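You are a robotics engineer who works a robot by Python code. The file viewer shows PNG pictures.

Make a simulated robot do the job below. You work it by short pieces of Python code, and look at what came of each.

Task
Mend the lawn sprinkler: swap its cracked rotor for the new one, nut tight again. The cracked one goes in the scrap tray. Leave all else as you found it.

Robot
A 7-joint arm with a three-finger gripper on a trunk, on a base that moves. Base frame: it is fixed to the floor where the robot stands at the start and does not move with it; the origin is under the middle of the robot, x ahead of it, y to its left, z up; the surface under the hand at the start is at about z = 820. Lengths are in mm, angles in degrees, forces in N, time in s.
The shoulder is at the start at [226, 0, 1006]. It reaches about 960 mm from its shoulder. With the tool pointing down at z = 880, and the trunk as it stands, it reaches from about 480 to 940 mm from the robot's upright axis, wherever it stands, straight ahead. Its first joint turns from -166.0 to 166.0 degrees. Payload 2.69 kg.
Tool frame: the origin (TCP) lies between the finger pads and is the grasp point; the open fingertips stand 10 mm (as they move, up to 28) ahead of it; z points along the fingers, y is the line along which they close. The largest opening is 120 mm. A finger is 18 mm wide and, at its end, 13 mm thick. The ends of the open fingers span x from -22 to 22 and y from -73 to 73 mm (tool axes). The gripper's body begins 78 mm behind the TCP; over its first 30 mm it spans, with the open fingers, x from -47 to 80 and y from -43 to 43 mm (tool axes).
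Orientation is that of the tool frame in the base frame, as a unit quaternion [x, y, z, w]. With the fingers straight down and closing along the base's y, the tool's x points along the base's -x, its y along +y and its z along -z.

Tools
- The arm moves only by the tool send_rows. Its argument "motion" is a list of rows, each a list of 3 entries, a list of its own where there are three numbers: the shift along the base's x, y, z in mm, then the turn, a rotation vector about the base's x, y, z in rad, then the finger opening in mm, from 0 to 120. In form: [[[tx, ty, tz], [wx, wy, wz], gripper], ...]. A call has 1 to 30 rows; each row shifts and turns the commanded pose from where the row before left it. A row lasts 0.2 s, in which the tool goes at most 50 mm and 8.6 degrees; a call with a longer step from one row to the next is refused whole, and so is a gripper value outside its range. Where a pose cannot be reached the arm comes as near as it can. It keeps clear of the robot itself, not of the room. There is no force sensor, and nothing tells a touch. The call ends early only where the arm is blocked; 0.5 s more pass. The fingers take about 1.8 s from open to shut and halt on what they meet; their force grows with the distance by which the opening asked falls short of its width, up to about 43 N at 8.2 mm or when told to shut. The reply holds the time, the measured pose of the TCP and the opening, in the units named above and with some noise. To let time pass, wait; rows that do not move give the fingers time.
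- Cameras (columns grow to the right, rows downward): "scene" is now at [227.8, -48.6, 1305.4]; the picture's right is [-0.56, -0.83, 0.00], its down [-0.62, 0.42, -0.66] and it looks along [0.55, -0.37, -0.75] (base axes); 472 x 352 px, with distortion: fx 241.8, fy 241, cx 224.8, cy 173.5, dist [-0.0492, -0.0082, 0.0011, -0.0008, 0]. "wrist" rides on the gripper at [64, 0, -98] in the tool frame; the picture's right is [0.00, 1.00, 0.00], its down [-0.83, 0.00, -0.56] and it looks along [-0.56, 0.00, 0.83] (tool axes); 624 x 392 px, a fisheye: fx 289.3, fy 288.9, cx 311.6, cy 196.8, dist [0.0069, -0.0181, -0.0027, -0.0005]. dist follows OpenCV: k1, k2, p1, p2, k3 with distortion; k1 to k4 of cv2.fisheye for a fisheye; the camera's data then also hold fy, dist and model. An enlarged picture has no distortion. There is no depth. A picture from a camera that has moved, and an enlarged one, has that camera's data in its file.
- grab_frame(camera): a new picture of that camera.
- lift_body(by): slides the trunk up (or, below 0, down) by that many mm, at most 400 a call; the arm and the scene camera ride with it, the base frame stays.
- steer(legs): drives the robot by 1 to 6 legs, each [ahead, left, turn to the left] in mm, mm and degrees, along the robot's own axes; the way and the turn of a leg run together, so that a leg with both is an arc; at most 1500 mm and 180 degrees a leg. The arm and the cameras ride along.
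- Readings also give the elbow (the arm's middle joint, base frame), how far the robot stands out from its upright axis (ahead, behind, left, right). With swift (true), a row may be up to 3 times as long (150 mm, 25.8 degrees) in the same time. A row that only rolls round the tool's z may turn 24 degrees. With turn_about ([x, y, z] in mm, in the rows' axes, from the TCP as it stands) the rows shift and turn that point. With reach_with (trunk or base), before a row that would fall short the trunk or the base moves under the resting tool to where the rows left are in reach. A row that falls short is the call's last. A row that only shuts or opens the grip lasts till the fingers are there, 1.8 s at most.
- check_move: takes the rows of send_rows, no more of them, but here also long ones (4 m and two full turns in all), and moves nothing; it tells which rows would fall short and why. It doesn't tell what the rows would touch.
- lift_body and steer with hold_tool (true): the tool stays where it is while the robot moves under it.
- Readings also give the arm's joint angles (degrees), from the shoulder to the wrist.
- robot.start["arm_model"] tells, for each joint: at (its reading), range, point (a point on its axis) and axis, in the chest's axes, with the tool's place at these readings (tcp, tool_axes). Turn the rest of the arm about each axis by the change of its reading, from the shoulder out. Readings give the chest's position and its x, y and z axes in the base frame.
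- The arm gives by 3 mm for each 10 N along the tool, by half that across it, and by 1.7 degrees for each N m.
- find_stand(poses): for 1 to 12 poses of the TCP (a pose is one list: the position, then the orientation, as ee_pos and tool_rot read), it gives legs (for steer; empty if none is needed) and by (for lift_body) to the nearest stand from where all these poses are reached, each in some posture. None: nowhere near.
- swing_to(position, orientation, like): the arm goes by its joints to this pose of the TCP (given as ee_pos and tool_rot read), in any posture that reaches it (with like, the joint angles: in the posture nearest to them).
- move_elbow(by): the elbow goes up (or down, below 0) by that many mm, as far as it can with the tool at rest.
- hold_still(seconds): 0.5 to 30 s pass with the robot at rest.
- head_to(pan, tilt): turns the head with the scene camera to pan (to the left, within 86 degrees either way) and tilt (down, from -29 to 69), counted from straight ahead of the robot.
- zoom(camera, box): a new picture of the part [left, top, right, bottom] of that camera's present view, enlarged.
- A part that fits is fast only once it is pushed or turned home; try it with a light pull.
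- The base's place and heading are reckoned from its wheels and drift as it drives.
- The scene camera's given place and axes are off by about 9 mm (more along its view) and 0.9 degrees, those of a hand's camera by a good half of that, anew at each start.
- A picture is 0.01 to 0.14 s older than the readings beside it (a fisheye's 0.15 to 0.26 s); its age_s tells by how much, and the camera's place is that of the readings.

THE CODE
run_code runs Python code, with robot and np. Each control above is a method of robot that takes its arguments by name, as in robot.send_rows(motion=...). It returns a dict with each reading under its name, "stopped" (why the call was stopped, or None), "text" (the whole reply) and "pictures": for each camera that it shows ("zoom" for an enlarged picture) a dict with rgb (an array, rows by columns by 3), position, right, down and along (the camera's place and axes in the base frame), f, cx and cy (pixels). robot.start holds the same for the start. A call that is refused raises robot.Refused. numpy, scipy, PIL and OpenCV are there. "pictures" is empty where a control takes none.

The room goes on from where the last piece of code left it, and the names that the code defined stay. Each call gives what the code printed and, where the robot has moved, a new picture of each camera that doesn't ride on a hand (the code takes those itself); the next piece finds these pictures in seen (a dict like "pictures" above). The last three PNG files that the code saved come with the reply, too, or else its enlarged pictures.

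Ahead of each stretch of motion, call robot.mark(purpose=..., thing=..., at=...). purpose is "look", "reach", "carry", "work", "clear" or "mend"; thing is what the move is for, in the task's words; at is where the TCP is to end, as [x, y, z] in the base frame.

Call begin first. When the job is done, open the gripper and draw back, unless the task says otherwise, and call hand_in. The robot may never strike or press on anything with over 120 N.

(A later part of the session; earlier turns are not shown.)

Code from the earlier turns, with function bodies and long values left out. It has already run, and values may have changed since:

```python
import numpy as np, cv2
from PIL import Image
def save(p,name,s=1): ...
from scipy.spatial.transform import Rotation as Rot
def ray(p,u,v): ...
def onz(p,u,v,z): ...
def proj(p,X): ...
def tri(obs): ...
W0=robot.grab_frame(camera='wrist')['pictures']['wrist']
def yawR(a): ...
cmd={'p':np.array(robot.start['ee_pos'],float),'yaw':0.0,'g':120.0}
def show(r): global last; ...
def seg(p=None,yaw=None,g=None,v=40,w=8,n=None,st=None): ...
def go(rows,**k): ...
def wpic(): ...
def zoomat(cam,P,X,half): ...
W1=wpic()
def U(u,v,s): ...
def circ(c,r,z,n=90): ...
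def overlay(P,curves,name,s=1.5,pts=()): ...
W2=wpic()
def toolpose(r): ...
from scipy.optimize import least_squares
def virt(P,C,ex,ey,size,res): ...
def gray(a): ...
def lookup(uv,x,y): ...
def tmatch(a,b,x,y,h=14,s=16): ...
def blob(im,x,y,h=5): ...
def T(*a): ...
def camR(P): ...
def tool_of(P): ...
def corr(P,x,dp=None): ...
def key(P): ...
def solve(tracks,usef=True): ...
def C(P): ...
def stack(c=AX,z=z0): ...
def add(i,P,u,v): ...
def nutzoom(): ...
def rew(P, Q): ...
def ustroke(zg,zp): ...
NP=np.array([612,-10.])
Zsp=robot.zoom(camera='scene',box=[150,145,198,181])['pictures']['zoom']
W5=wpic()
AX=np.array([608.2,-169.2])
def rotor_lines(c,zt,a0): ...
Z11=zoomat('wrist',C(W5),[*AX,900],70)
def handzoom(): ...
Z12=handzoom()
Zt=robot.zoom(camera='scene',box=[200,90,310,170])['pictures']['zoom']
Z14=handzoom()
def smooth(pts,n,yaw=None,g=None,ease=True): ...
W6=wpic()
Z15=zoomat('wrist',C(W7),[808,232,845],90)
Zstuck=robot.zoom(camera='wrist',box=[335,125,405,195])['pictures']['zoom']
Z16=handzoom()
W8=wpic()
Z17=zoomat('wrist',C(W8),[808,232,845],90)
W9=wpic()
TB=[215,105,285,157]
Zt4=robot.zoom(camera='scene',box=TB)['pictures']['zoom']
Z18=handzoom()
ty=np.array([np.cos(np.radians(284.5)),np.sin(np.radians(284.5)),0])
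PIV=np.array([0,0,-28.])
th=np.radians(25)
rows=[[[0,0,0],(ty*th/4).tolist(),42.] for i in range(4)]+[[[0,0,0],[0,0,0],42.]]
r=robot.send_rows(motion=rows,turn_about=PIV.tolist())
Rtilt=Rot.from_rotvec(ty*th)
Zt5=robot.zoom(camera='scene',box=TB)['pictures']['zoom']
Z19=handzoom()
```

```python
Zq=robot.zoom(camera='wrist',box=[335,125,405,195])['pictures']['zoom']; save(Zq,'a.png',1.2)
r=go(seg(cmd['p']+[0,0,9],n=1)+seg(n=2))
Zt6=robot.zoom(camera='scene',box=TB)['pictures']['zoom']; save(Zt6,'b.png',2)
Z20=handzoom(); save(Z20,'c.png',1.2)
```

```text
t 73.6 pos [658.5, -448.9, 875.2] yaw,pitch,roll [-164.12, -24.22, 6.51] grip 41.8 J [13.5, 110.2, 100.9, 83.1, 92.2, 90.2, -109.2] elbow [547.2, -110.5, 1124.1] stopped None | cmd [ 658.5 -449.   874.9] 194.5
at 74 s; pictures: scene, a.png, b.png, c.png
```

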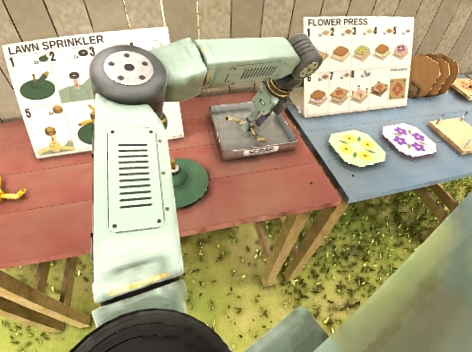

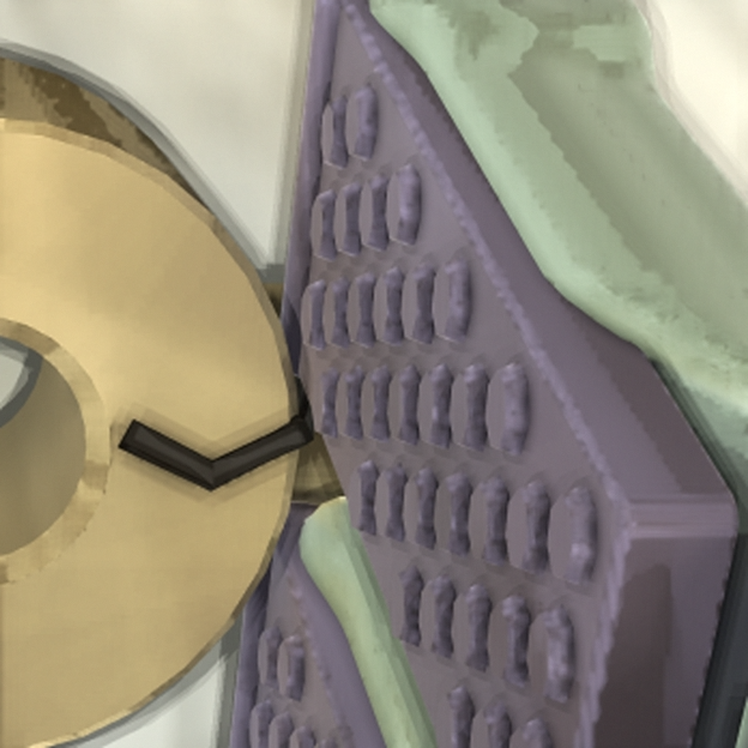

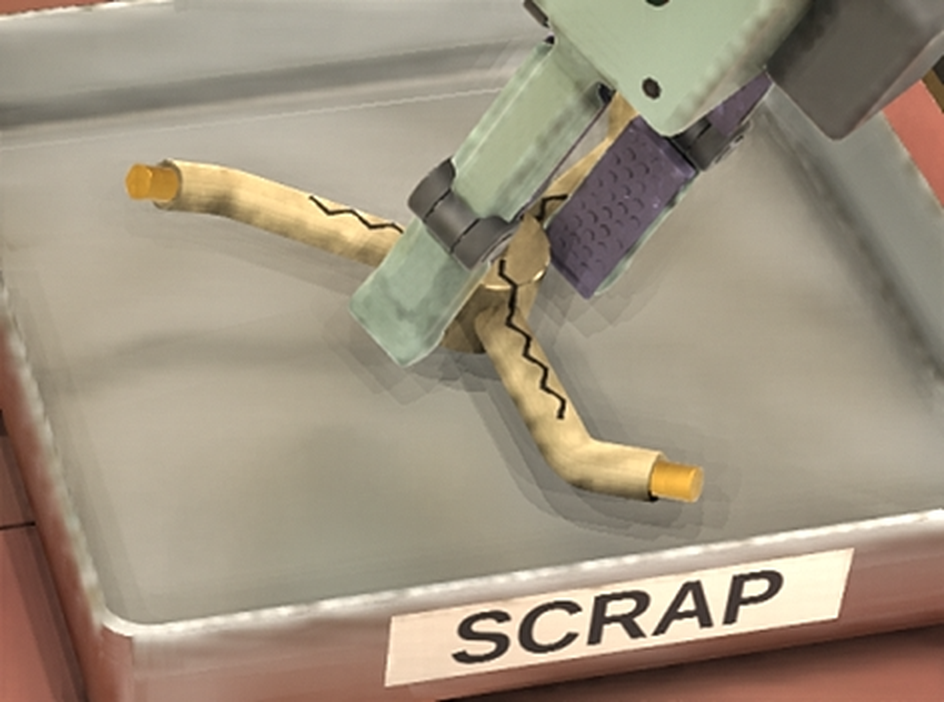

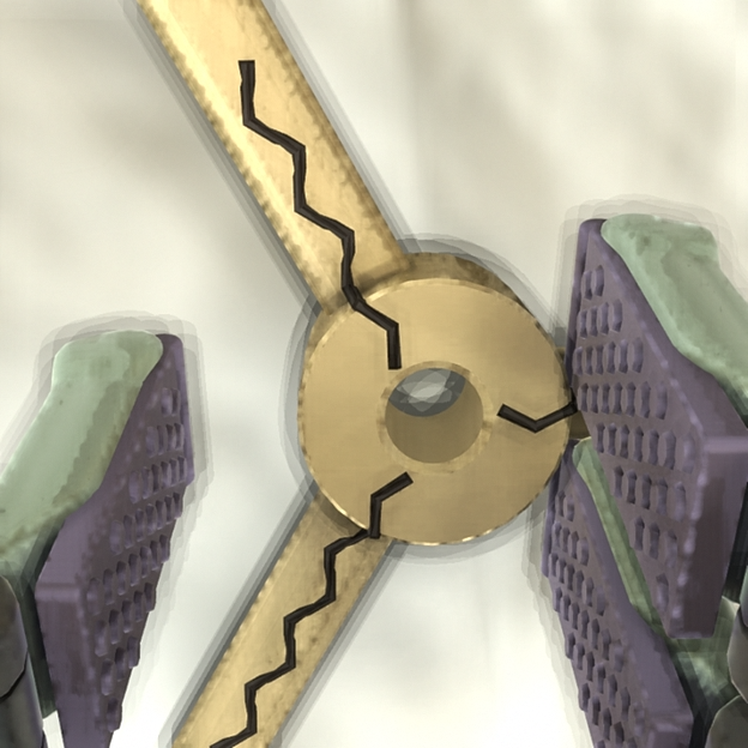

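```python
print('tips on sprinkler',tri([(C(W0),617/1.5,341/1.5),(C(W1),512/1.5,104/1.5),(C(W2),303/1.5,110/1.5),(C(W5),419/1.5,378/1.5)]),tri([(C(W0),508/1.5,437/1.5),(C(W1),373/1.5,311/1.5),(C(W2),479/1.5,351/1.5),(C(W5),697/1.5,177/1.5)]))
def topview(P,c,z,size=320,res=0.5): return virt(P,np.array([c[0],c[1],z]),np.array([0,-1,0.]),np.array([-1,0,0.]),size,res)[0]
for zz,nm in [(858,'a.png')]:
    a=topview(C(W6),(672,-448),zz);b=topview(C(W9),(672,-448),zz);c=topview(C(W1),(672,-448),zz);d=topview(C(W2),(672,-448),zz)
    Image.fromarray(np.vstack([np.hstack([a,b]),np.hstack([c,d])])).save(nm)
B=onz(Zt,*U(207,612,2),822); d=ray(Zt,*U(197,538,2)); o=Zt['position']; t=np.dot(B[:2]-o[:2],d[:2])/np.dot(d[:2],d[:2]); print(B,o+t*d)
```

```text
tips on sprinkler (array([ 525.8, -163.5,  906.3]), [1.5, 1.8, 1.6, 1.5]) (array([ 645.4, -242.4,  906.3]), [1.3, 0.4, 1.5, 1.5])
[ 623.2 -314.6  822. ] [ 624.9 -312.   855.5]
at 74 s; pictures: a.png
```

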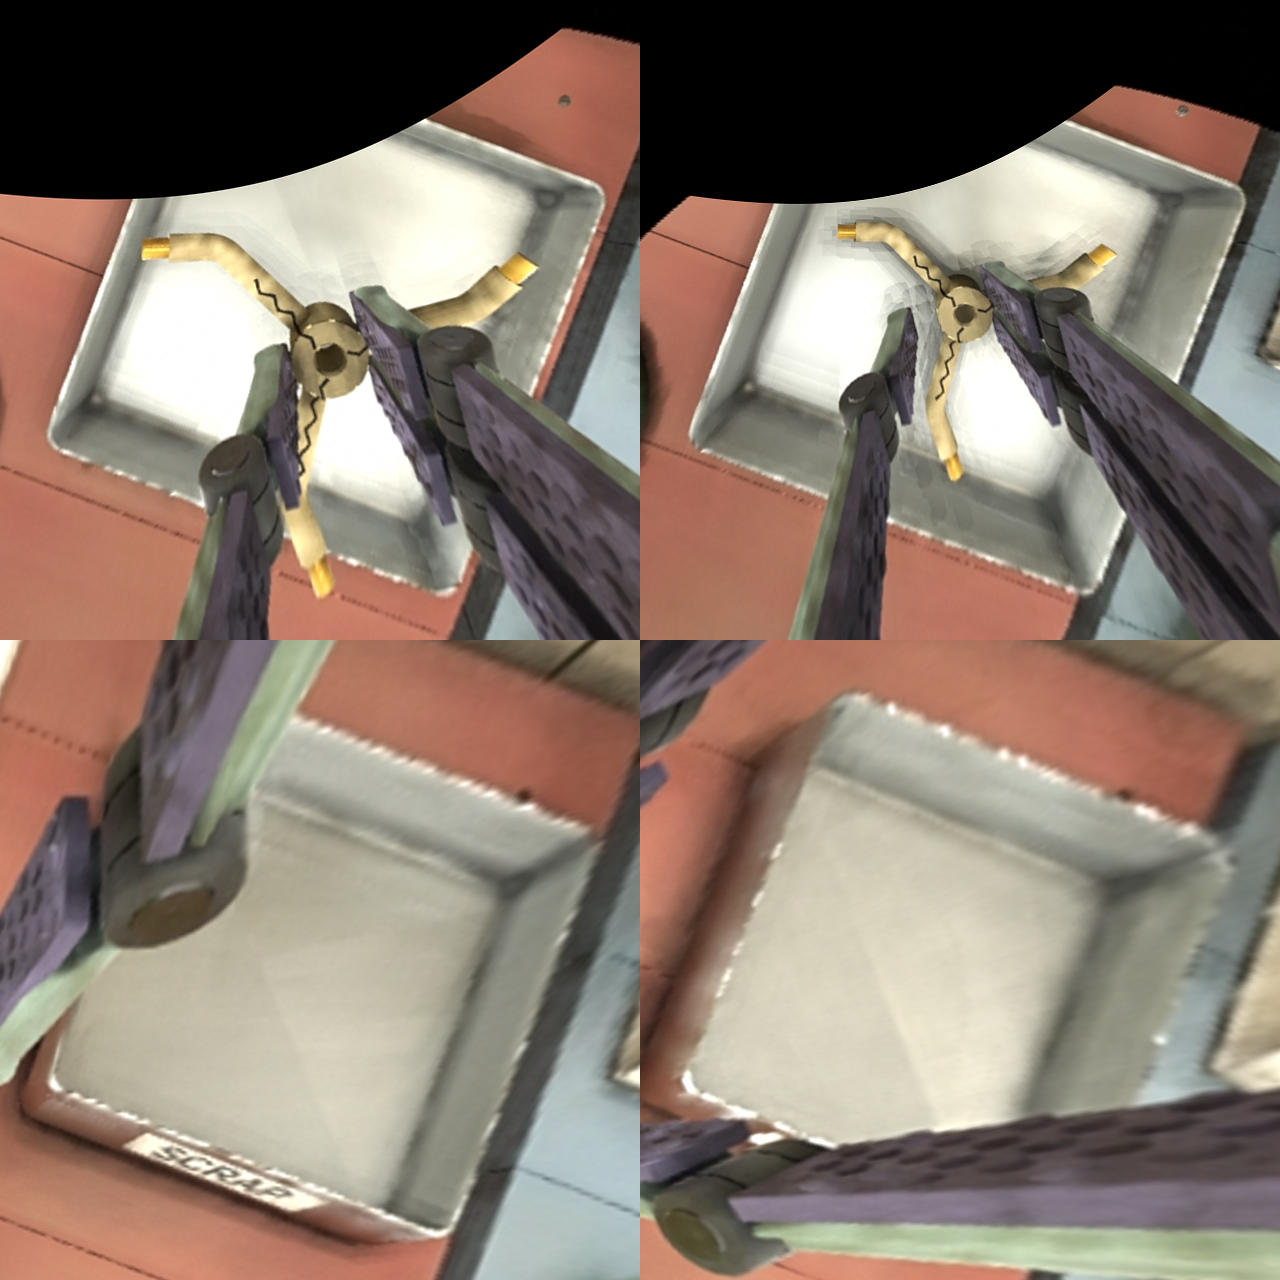

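```python
from scipy.spatial.transform import Slerp
nv=np.array([0.934,-0.357]); tv=np.array([0.357,0.934])
Ra=Rtilt*yawR(194.5); Rb=yawR(166); pb=np.array([*(np.array([672,-448.])+50*nv+5*tv),872.5])
n=5; w=((Rb*Ra.inv()).as_rotvec()/n).tolist(); d=((pb-cmd['p'])/n).tolist()
rows=[[d,w,42.] for i in range(n)]; cmd['p']=pb; cmd['yaw']=166
r=go(rows+seg(yaw=150,n=3)+seg(n=2))
W=wpic(); save(W,'a.png',1.5)
TB2=[205,95,305,170]
Zt7=robot.zoom(camera='scene',box=TB2)['pictures']['zoom']; save(Zt7,'b.png',2)
Z21=handzoom(); save(Z21,'c.png',1.2)
```

```text
t 75.7 pos [718.9, -460.9, 872.4] yaw,pitch,roll [149.87, 0.22, 0.06] grip 41.8 J [18.0, 101.0, 93.3, 49.5, 79.3, 94.7, -37.4] elbow [552.5, -141.9, 1073.8] stopped None | cmd [ 720.5 -461.2  872.5] 150
at 76 s; pictures: scene, a.png, b.png, c.png
```

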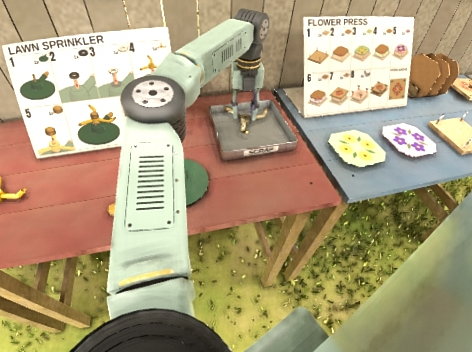

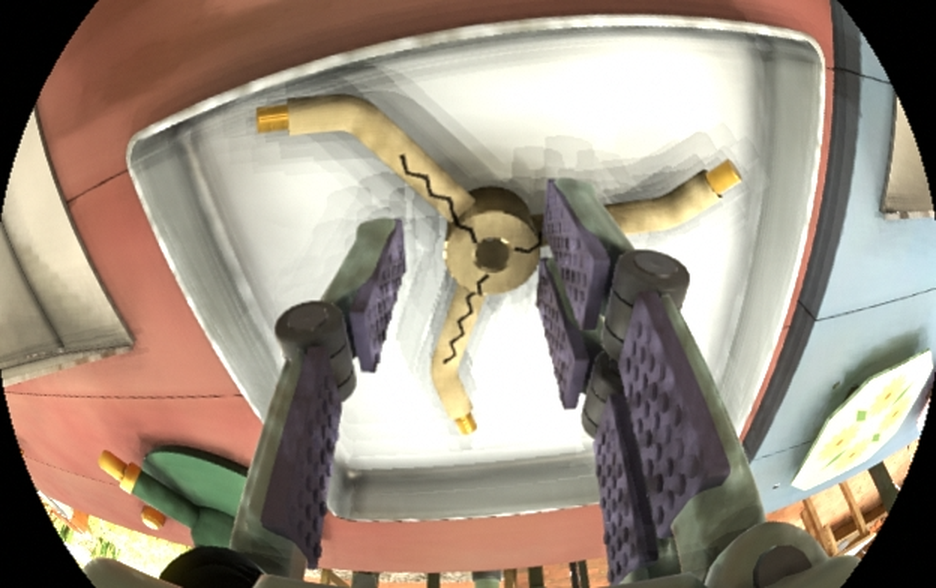

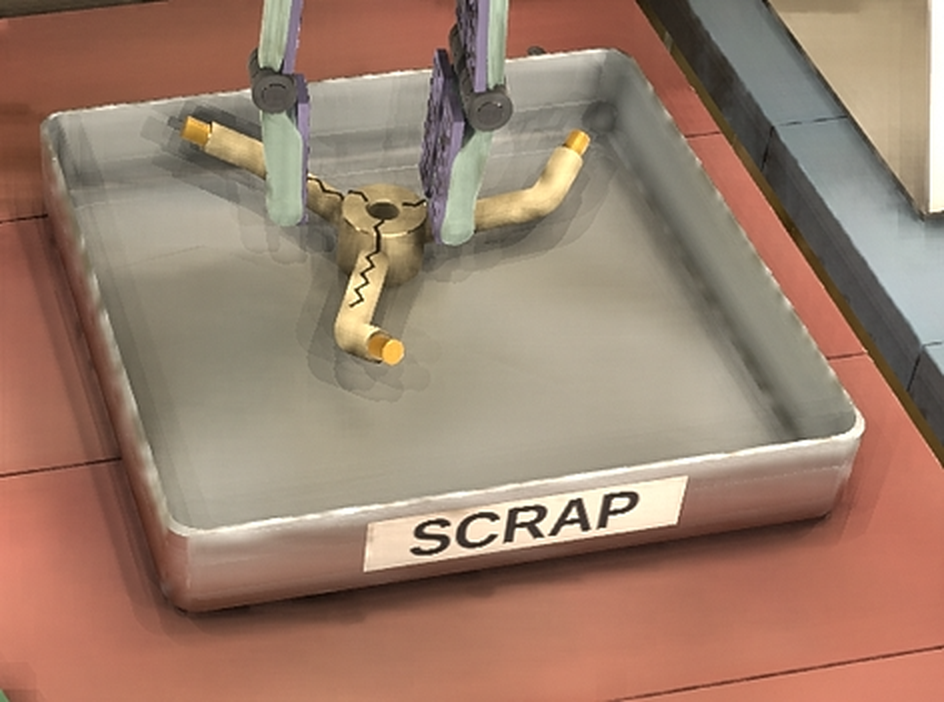

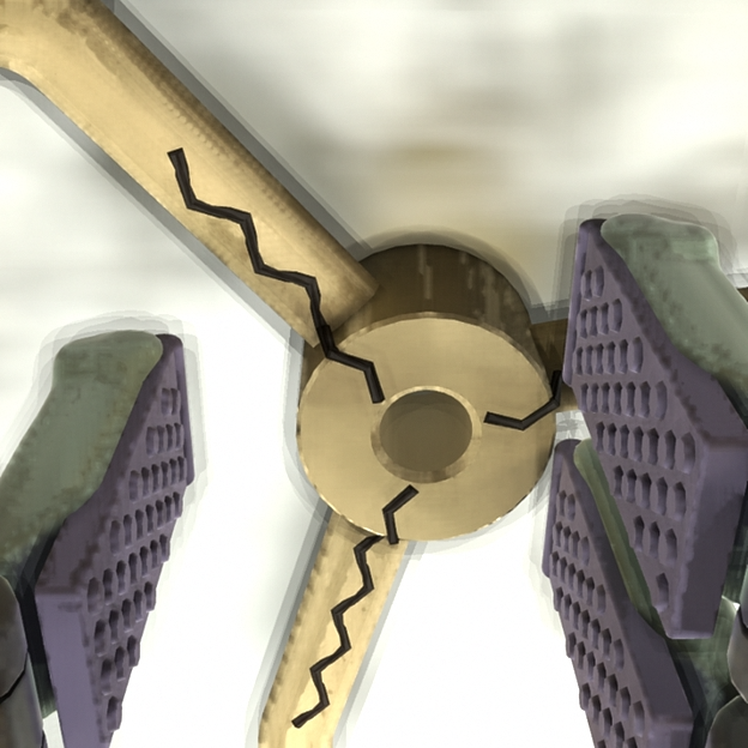

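```python
robot.mark(purpose='clear',thing='cracked rotor',at=[715,-455,925])
r=go(seg(cmd['p']+[0,0,18],n=1)+seg([715,-455,925],n=1)+seg(n=1))
W=wpic(); save(W,'a.png',1.2)
Zt8=robot.zoom(camera='scene',box=TB2)['pictures']['zoom']; save(Zt8,'b.png',1.6)
Zc=C(Z15)
for c in [(808,232),(810,235),(808,236),(811,232)]: print(c,(proj(Zc,[[c[0],c[1],846]])[0]+.5)*1.5)
HN2=np.array([808.5,234.5])
overlay(C(Z17),[circ(HN2,15,846),circ(HN2,15,822)]+rotor_lines(HN2,837,-6),'c.png',1.3)
```

```text
t 76.7 pos [714.0, -454.5, 925.2] yaw,pitch,roll [149.98, 0.22, 0.06] grip 41.8 J [18.0, 105.0, 91.5, 48.6, 77.5, 98.8, -37.2] elbow [546.1, -142.5, 1100.1] stopped None | cmd [ 715. -455.  925.] 150
(808, 232) [467.4 520.3]
(810, 235) [481.3 495.8]
(808, 236) [464.4 489.6]
(811, 232) [491.4 518.1]
at 77 s; pictures: scene, a.png, b.png, c.png
```

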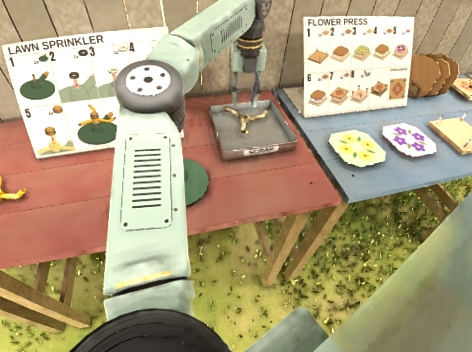

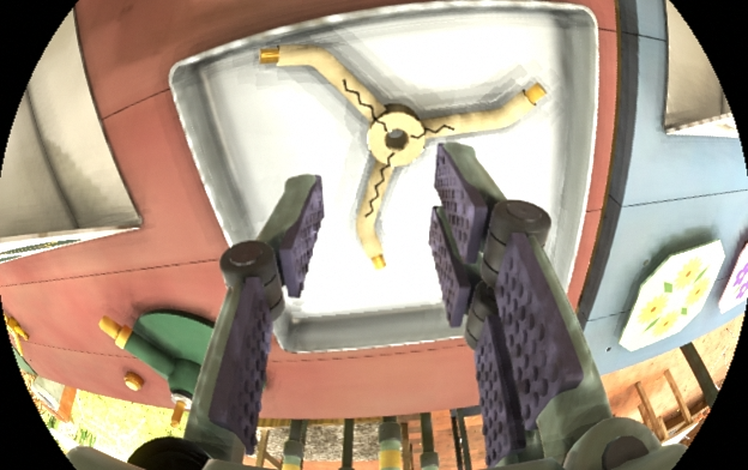

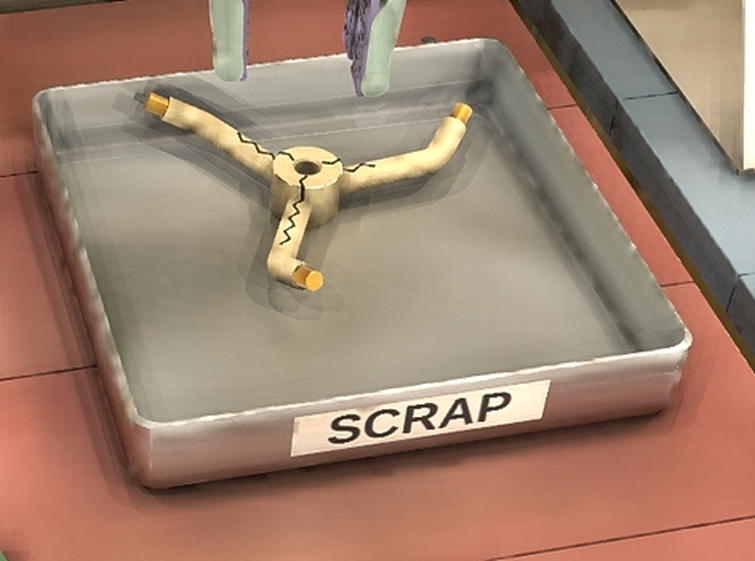

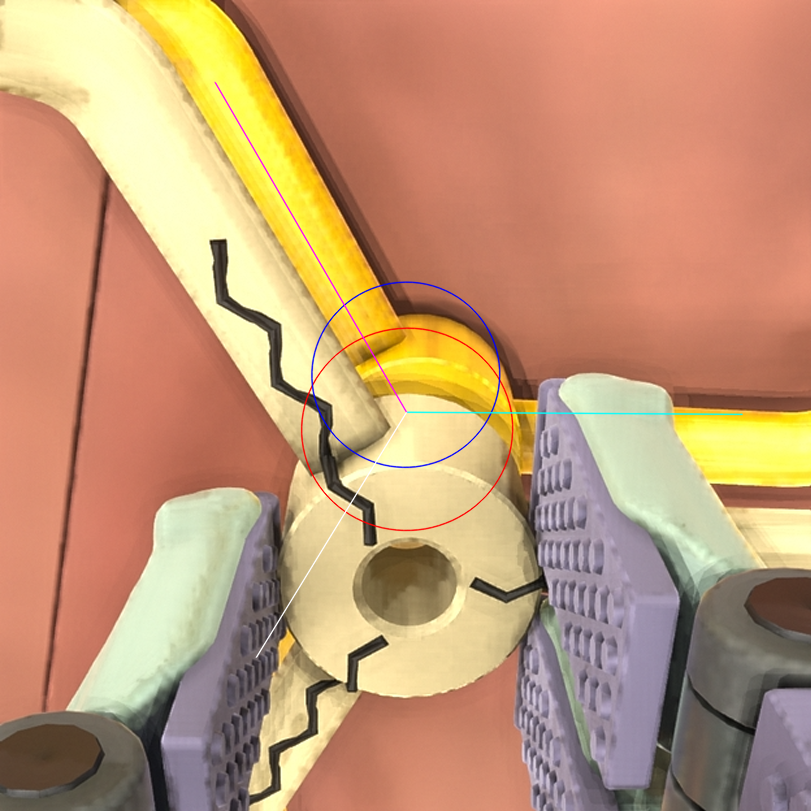

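```python
robot.mark(purpose='reach',thing='new rotor',at=[809,230.5,868])
rows=smooth([[685,-400,965],[660,-250,982],[690,-20,978],[775,175,948],[806,226,915],[809,230.5,895]],20,yaw=263,g=44)+seg(n=1)
r=go(rows)
W10=wpic(); save(W10,'a.png',1.2)
Z22=handzoom(); overlay(C(Z22),[circ((809,230.5),15,846),circ((809,230.5),15,822)]+rotor_lines((809,230.5),837,-7),'b.png',1.5)
```

```text
max step 48.2 5.7
t 81.2 pos [807.5, 229.6, 896.3] yaw,pitch,roll [-96.89, 0.25, -0.07] grip 44.0 J [-55.9, 103.7, 90.3, 67.1, 77.2, 95.2, -94.9] elbow [449.5, 269.1, 1089.4] stopped None | cmd [809.  230.5 895. ] 263.0
at 81 s; pictures: scene, a.png, b.png
```

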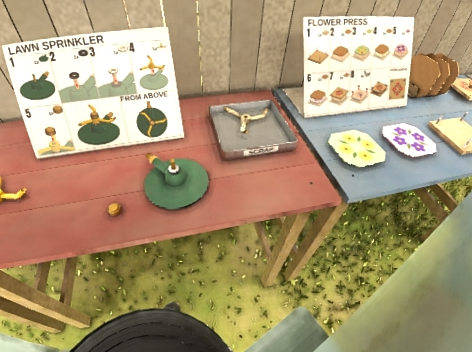

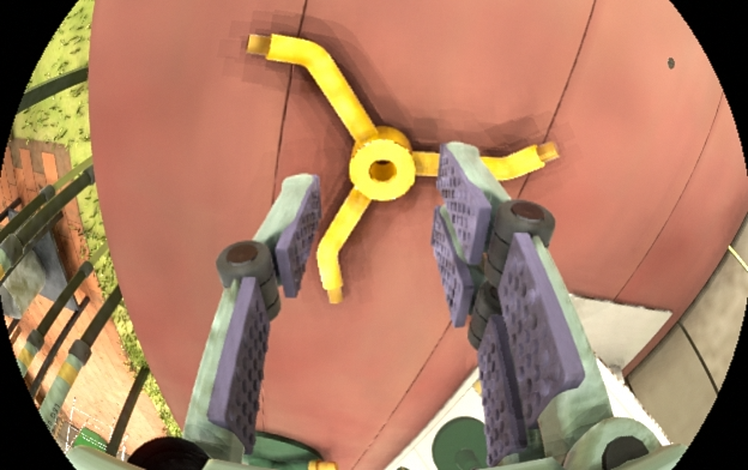

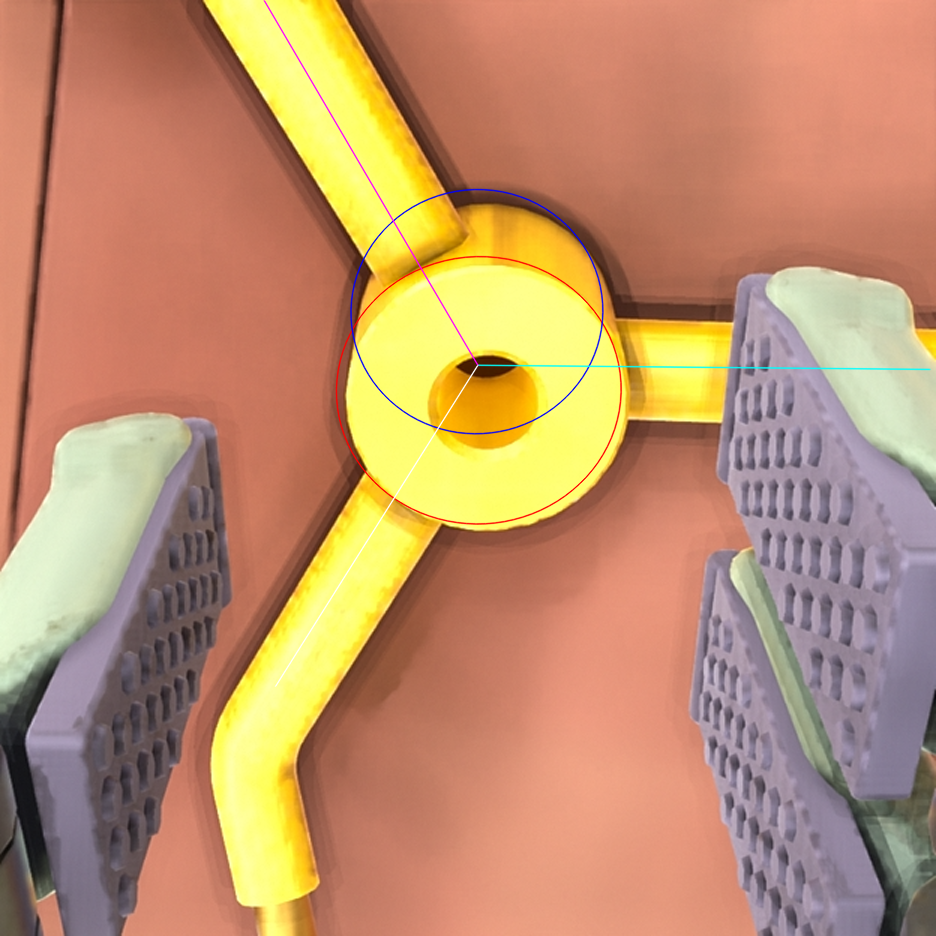

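```python
def fit_circle(P,box,r,s=1.5,X0=(0,0,25)):
    Pc=C(P); pt,Rt=tool_of(P)
    def res(X):
        t=np.linspace(0,2*np.pi,361); pts=np.stack([X[0]+r*np.cos(t),X[1]+r*np.sin(t),np.full(361,X[2])],1)@Rt.T+pt
        uv=(proj(Pc,pts)+.5)*s-.5
        return np.array([uv[:,0].min(),uv[:,0].max(),uv[:,1].min(),uv[:,1].max()])-box
    q=least_squares(res,X0); return q.x,q.fun,pt+Rt@q.x
for rr in (15,15.3):
    print('old hover',fit_circle(Z11,[290,646,335,665],rr))
    print('old grip',fit_circle(Z12,[303,635,368,666],rr))
    print('new',fit_circle(Z22,[346,629,265,531],rr))
print(tool_of(Z22)[0],tool_of(Z12)[0])
```

```text
old hover (array([ 2.4,  0.6, 47.1]), array([ 1.3, -1.3, -1.3,  1.4]), array([ 609.5, -168.6,  904.5]))
old grip (array([ 0.,  0., 22.]), array([-0.6,  0.6,  0.7, -0.8]), array([ 607.8, -169.3,  903.2]))
new (array([-0.1,  2.2, 49.5]), array([-0.3,  0.3,  0.3, -0.3]), array([809.9, 229.4, 845.9]))
old hover (array([ 1.2,  0.7, 50. ]), array([ 1.3, -1.3, -1.3,  1.4]), array([ 608.4, -168.9,  901.6]))
old grip (array([-1.2,  0.1, 24.3]), array([-0.6,  0.6,  0.7, -0.8]), array([ 606.6, -169.6,  900.8]))
new (array([-1.4,  2.3, 52.4]), array([-0.3,  0.3,  0.3, -0.3]), array([809.8, 228.2, 843. ]))
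[807.9 229.8 895.4] [ 607.8 -169.3  925.2]
at 81 s; pictures: none, as the robot has not moved
```

```python
NH=[810.4,229.7]
r=go(seg([*NH,876],g=40,n=1)+seg([*NH,867.2],n=1)+seg(n=2))
Z23=handzoom(); Image.fromarray(np.hstack([Z12['rgb'],Z23['rgb']])).save('a.png'); print(tool_of(Z23)[0])
```

```text
t 82.0 pos [810.7, 230.3, 866.0] yaw,pitch,roll [-96.89, 0.16, 0.01] grip 40.2 J [-55.9, 101.7, 91.8, 68.0, 78.5, 93.0, -95.3] elbow [452.8, 272.7, 1078.0] stopped None | cmd [810.4 229.7 867.2] 263.0
[811.1 231.  867.4]
at 82 s; pictures: scene, a.png
```

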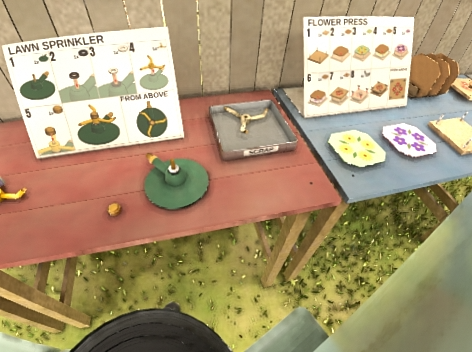

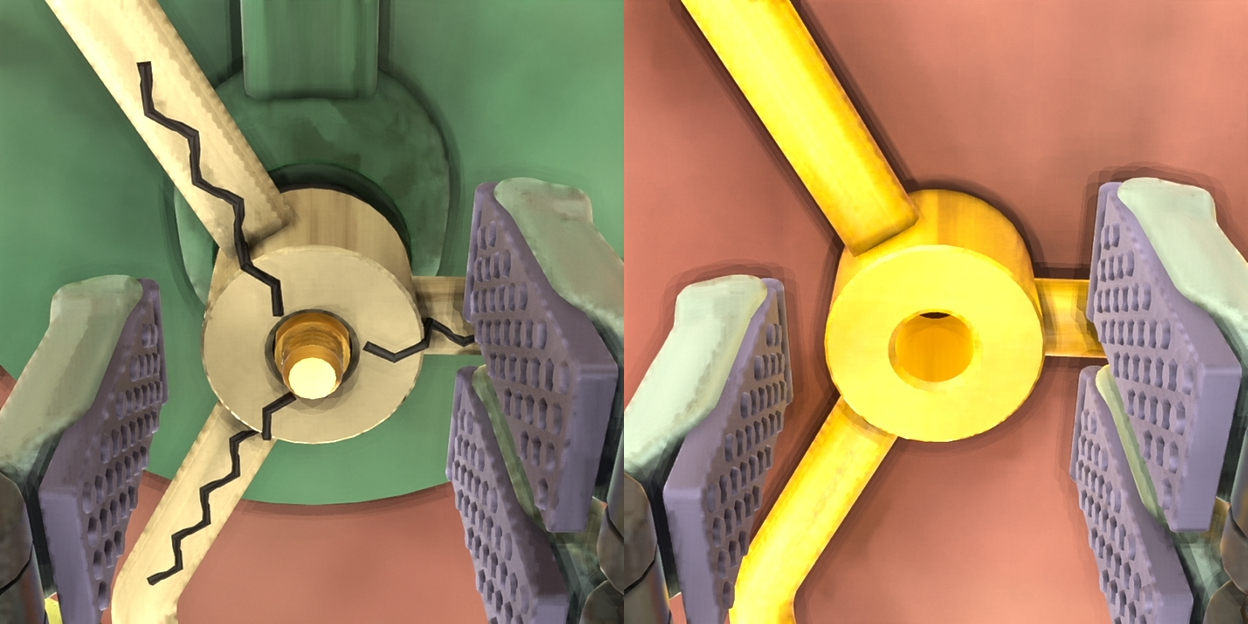

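```python
r=go(seg(g=0,n=1)+seg(n=1))
robot.mark(purpose='carry',thing='new rotor',at=[608.2,-169.3,925])
r=go(seg([*NH,878],n=1)+seg([808,226,905],n=1)+seg(n=1))
Z24=handzoom(); Image.fromarray(np.hstack([Z14['rgb'],Z24['rgb']])).save('a.png')
```

```text
t 83.2 pos [810.7, 230.3, 866.1] yaw,pitch,roll [-96.89, 0.16, 0.01] grip 29.3 J [-55.9, 101.7, 91.8, 68.0, 78.5, 93.0, -95.3] elbow [452.8, 272.7, 1078.0] stopped None | cmd [810.4 229.7 867.2] 263.0
t 84.2 pos [809.4, 226.5, 905.1] yaw,pitch,roll [-96.89, 0.16, 0.01] grip 29.3 J [-55.4, 104.5, 90.0, 66.8, 76.5, 96.0, -95.2] elbow [452.1, 268.8, 1096.7] stopped None | cmd [808. 226. 905.] 263.0
at 84 s; pictures: scene, a.png
```

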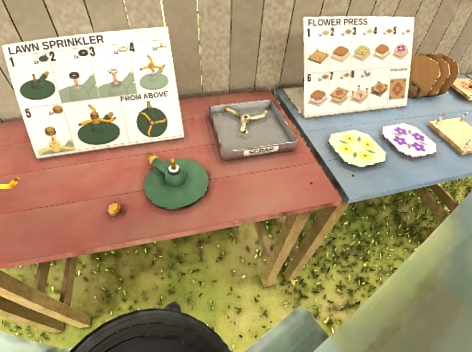

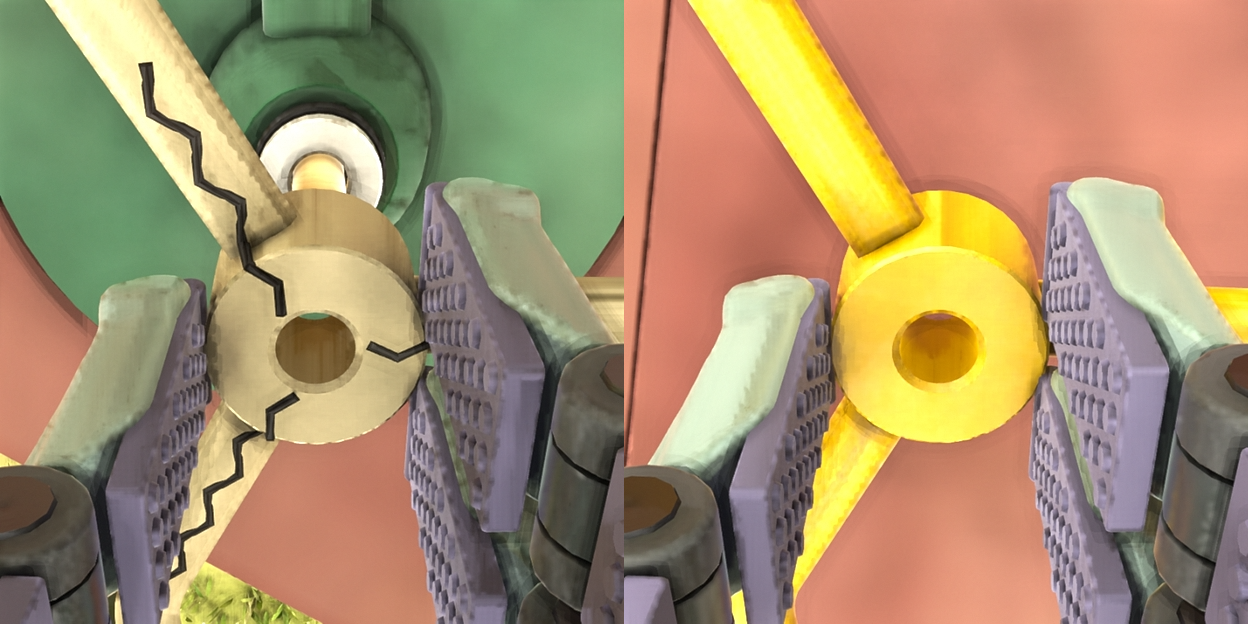

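```python
r=go(smooth([[770,165,950],[680,-20,985],[615,-150,983],[608.3,-169.3,974]],13,yaw=258)+seg([608.3,-169.3,964],n=1)+seg(n=2))
Z25=handzoom(); 
pt,Rt=tool_of(Z25); print('tool',pt)
overlay(C(Z25),[circ(AX,12,880),circ(AX,6,880),circ(pt+Rt@[0,0,45],15,pt[2]-45)],'a.png',1.5)
Zs=robot.zoom(camera='scene',box=[146,138,202,180])['pictures']['zoom']; save(Zs,'b.png',2)
```

```text
max step 45.3 0.4
t 87.4 pos [606.5, -169.1, 964.1] yaw,pitch,roll [-101.86, -0.07, -0.09] grip 29.3 J [-38.3, 113.5, 74.9, 112.3, 62.6, 94.0, -156.4] elbow [503.4, 178.0, 1157.6] stopped None | cmd [ 608.3 -169.3  964. ] 258.0
tool [ 607.  -168.6  964. ]
at 87 s; pictures: scene, a.png, b.png
```

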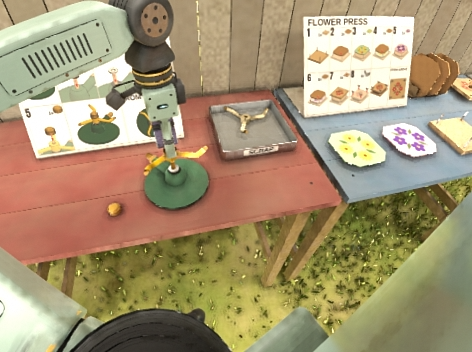

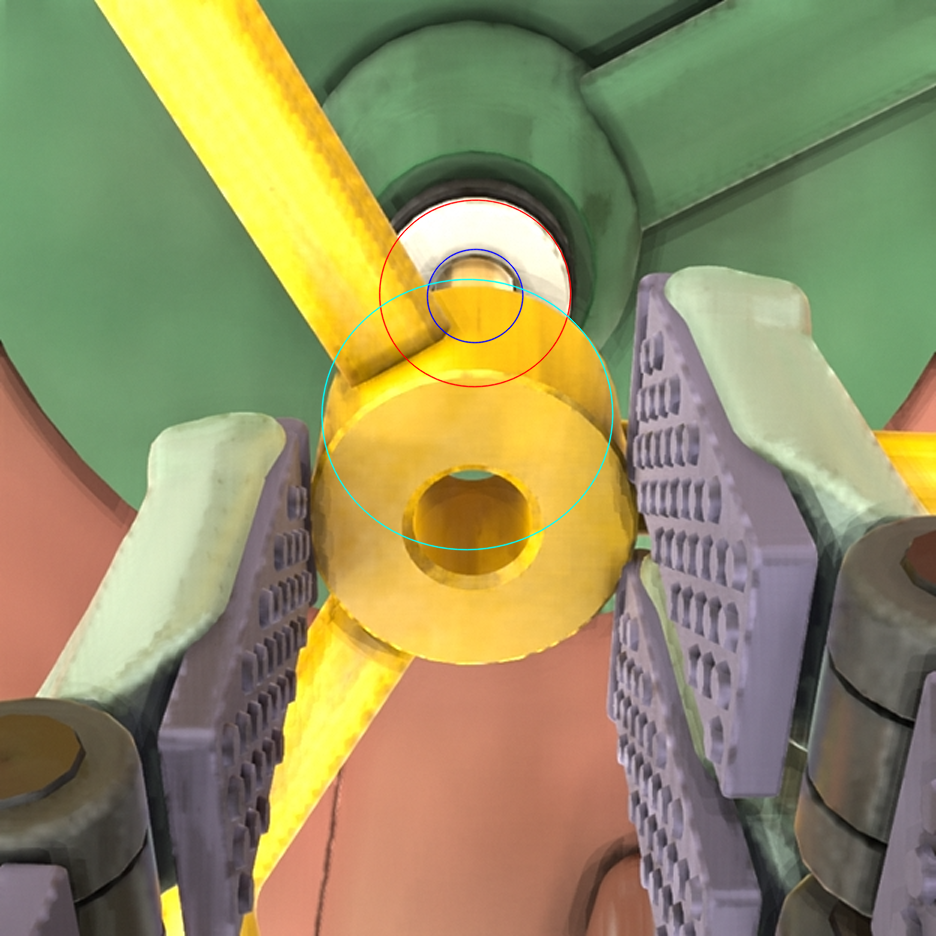

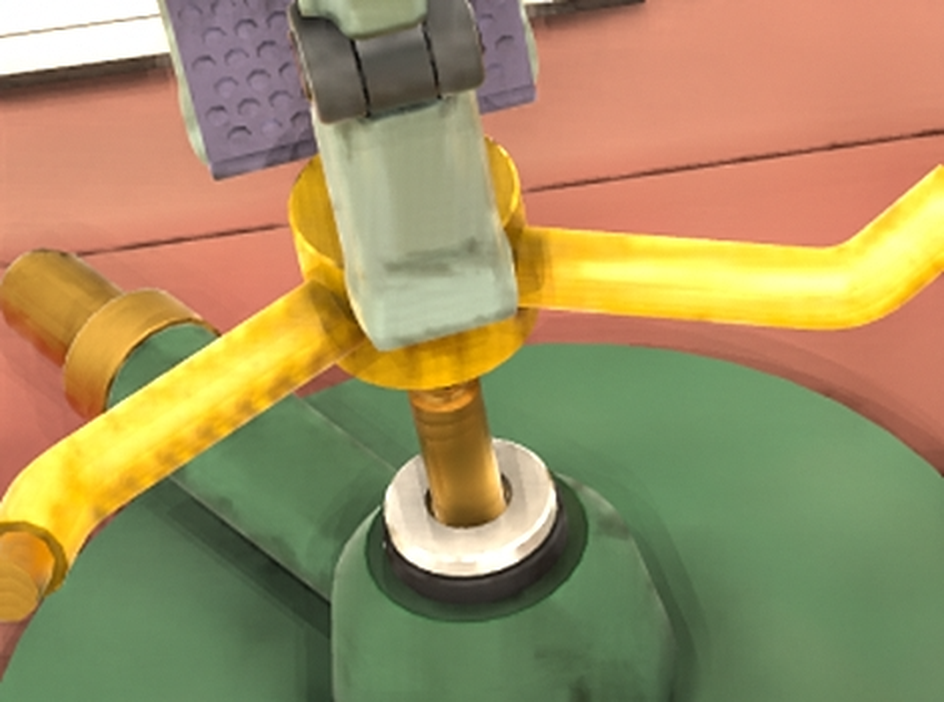

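```python
SP=[608.9,-169.6]
r=go(seg([*SP,957],n=1)+seg([*SP,951],n=1)+seg([*SP,945],n=1)+seg(n=1))
Z26=handzoom(); print(tool_of(Z26)[0])
Zs=robot.zoom(camera='scene',box=[146,138,202,180])['pictures']['zoom']; save(Zs,'b.png',1.5)
if r['ee_pos'][2]<947.3:
    r=go(seg([*SP,935],n=1)+seg([*SP,928],n=1)+seg([*SP,924.5],n=1)+seg(n=2))
Z27=handzoom(); Image.fromarray(np.hstack([Z26['rgb'],Z27['rgb']])).save('a.png'); print(tool_of(Z27)[0])
Zs=robot.zoom(camera='scene',box=[150,145,198,181])['pictures']['zoom']; save(Zs,'c.png',2)
```

```text
t 88.4 pos [608.1, -167.9, 944.6] yaw,pitch,roll [-101.86, 0.0, -0.0] grip 29.3 J [-38.3, 112.4, 76.8, 113.8, 64.2, 92.2, -156.9] elbow [504.5, 178.9, 1151.8] stopped None | cmd [ 608.9 -169.6  945. ] 258.0
[ 607.3 -169.2  945.6]
t 89.4 pos [608.2, -169.3, 925.7] yaw,pitch,roll [-102.02, 0.09, -0.07] grip 29.3 J [-37.9, 110.6, 78.5, 115.0, 66.4, 91.3, -157.6] elbow [510.0, 177.3, 1141.2] stopped None | cmd [ 608.9 -169.6  924.5] 258.0
[ 608.1 -168.4  926.8]
at 89 s; pictures: scene, b.png, a.png, c.png
```

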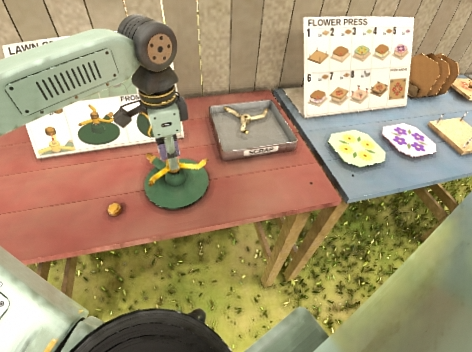

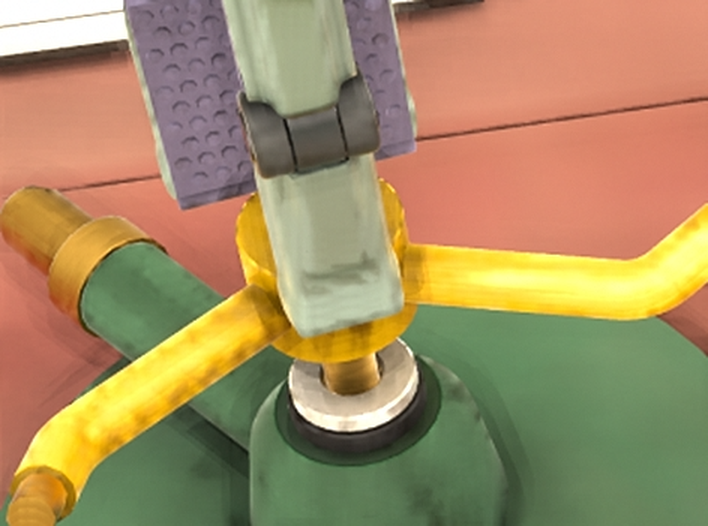

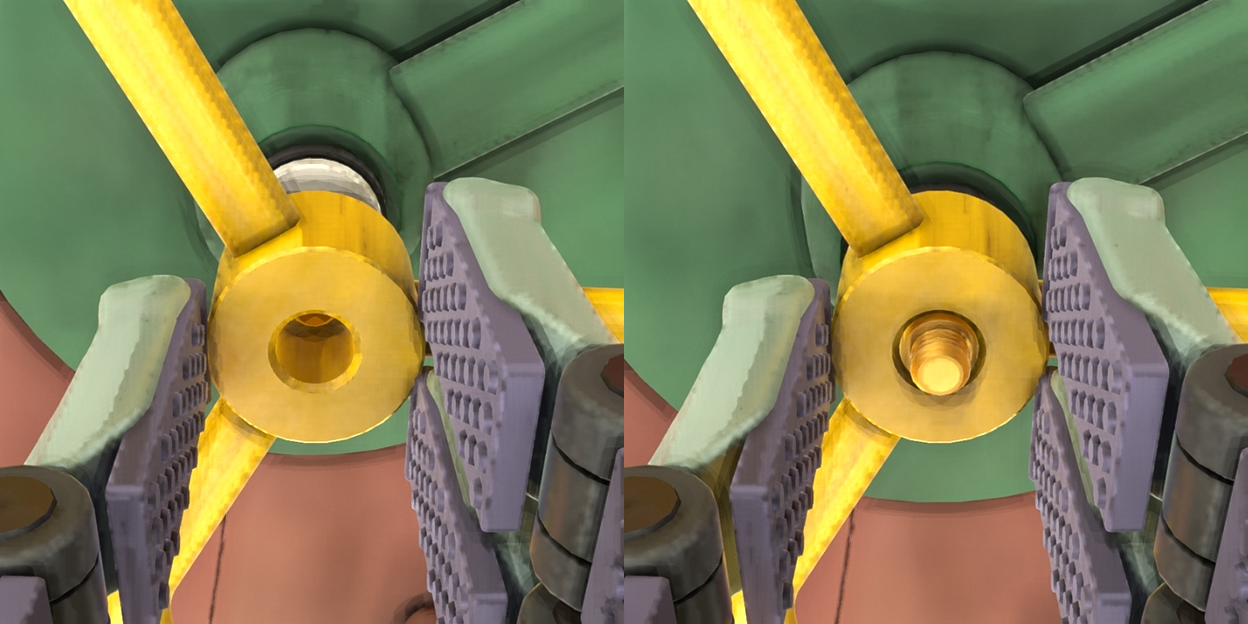

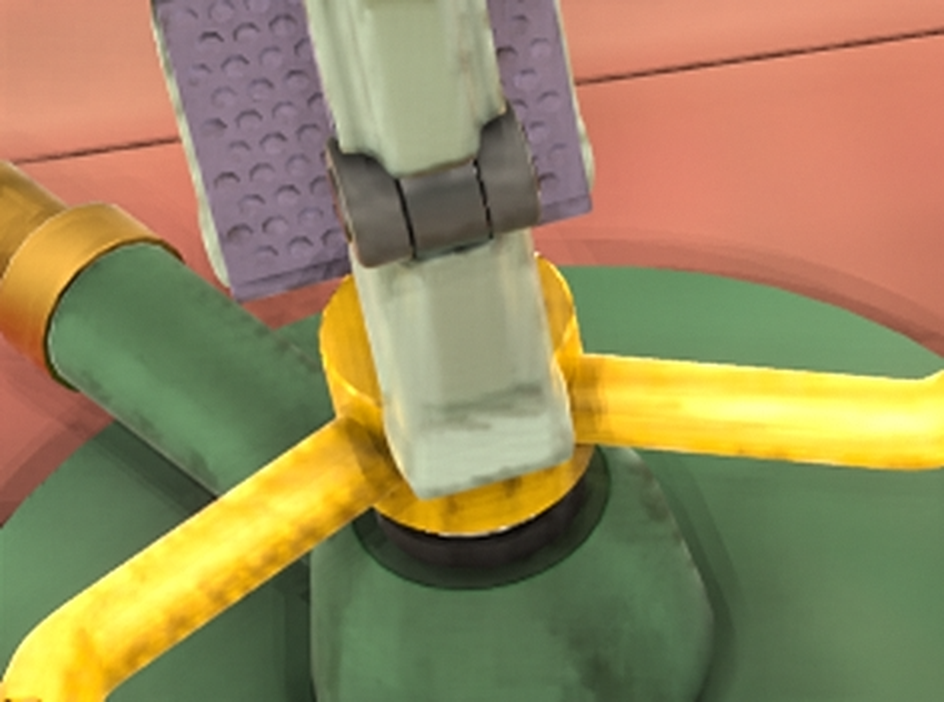

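```python
robot.mark(purpose='clear',thing='new rotor',at=[609,-165,960])
r=go(seg(g=46,n=1)+seg(n=1)+seg([*SP,934],n=1)+seg([609,-166,956],n=1)+seg(n=1))
Z28=handzoom(); save(Z28,'a.png',1.3)
Zs=robot.zoom(camera='scene',box=[150,145,198,181])['pictures']['zoom']
Image.fromarray(np.hstack([Zsp['rgb'],Zs['rgb']])).resize((1416,526)).save('b.png')
```

```text
t 91.1 pos [608.3, -166.6, 956.0] yaw,pitch,roll [-102.02, 0.09, -0.07] grip 45.5 J [-38.5, 112.7, 75.5, 113.0, 63.4, 93.6, -156.4] elbow [504.2, 177.3, 1152.5] stopped None | cmd [ 609. -166.  956.] 258.0
at 91 s; pictures: scene, a.png, b.png
```

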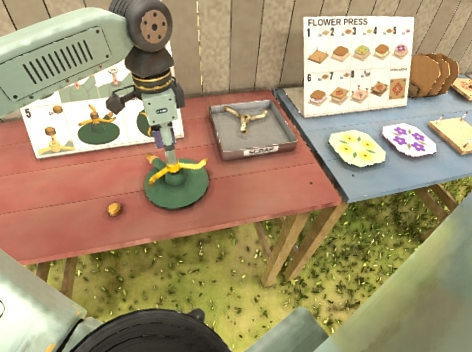

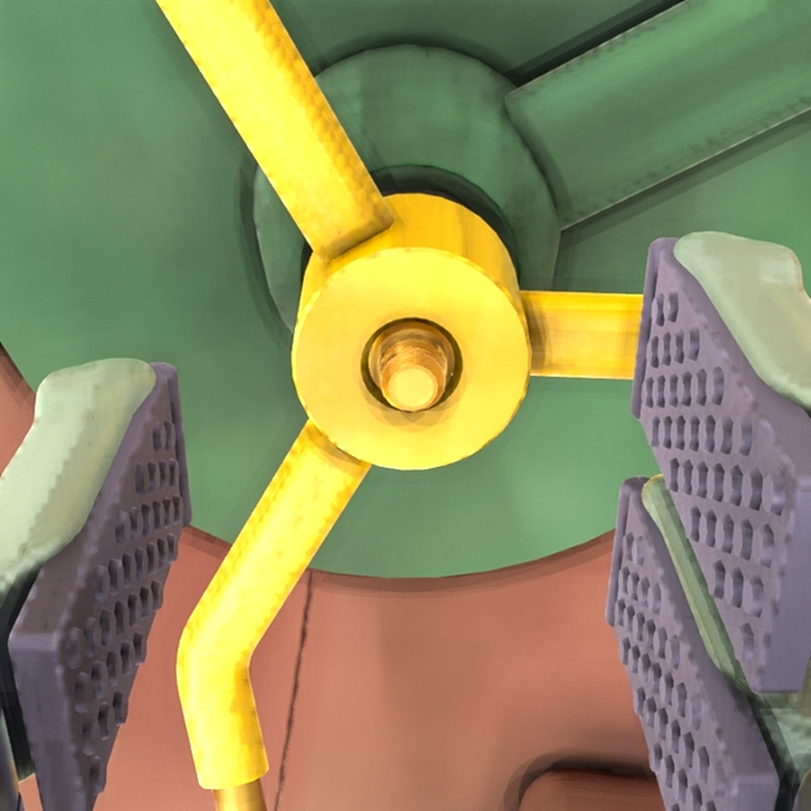

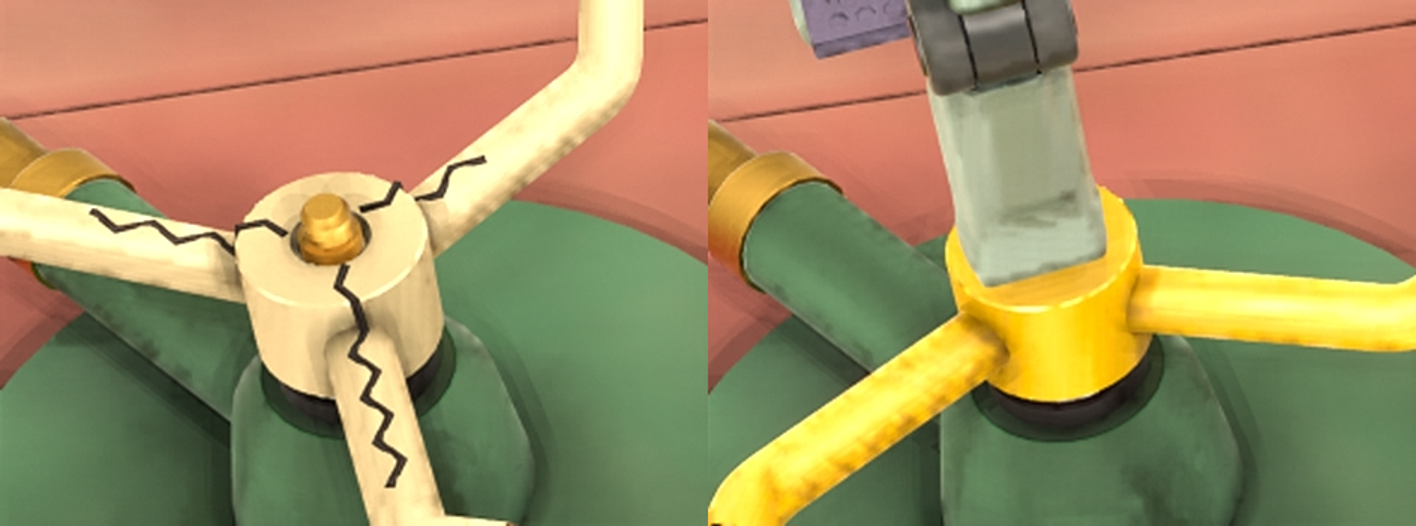

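```python
robot.mark(purpose='reach',thing='nut',at=[612,-10,849.5])
r=go(smooth([[610,-120,962],[611,-55,945],[612,-15,905],[612,-10,878]],7,yaw=260,g=42)+seg(n=1))
Z29=handzoom(); overlay(C(Z29),[circ(NP,10,838),circ(NP,14.4,833),circ(NP,14.4,822)],'a.png',1.5); print(tool_of(Z29)[0])
Zs=robot.zoom(camera='scene',box=[150,145,198,181])['pictures']['zoom']; Znew=Zs
Image.fromarray(np.hstack([Zsp['rgb'],Zs['rgb']])).resize((1416,526)).save('b.png')
```

```text
max step 35.1 0.3
t 93.2 pos [611.0, -8.6, 880.1] yaw,pitch,roll [-100.07, 0.1, -0.24] grip 41.7 J [-62.6, 101.9, 78.2, 124.1, 73.4, 92.8, -143.2] elbow [418.6, 296.0, 1088.3] stopped None | cmd [612. -10. 878.] 260.0
[609.9 -10.4 880.7]
at 93 s; pictures: scene, a.png, b.png
```

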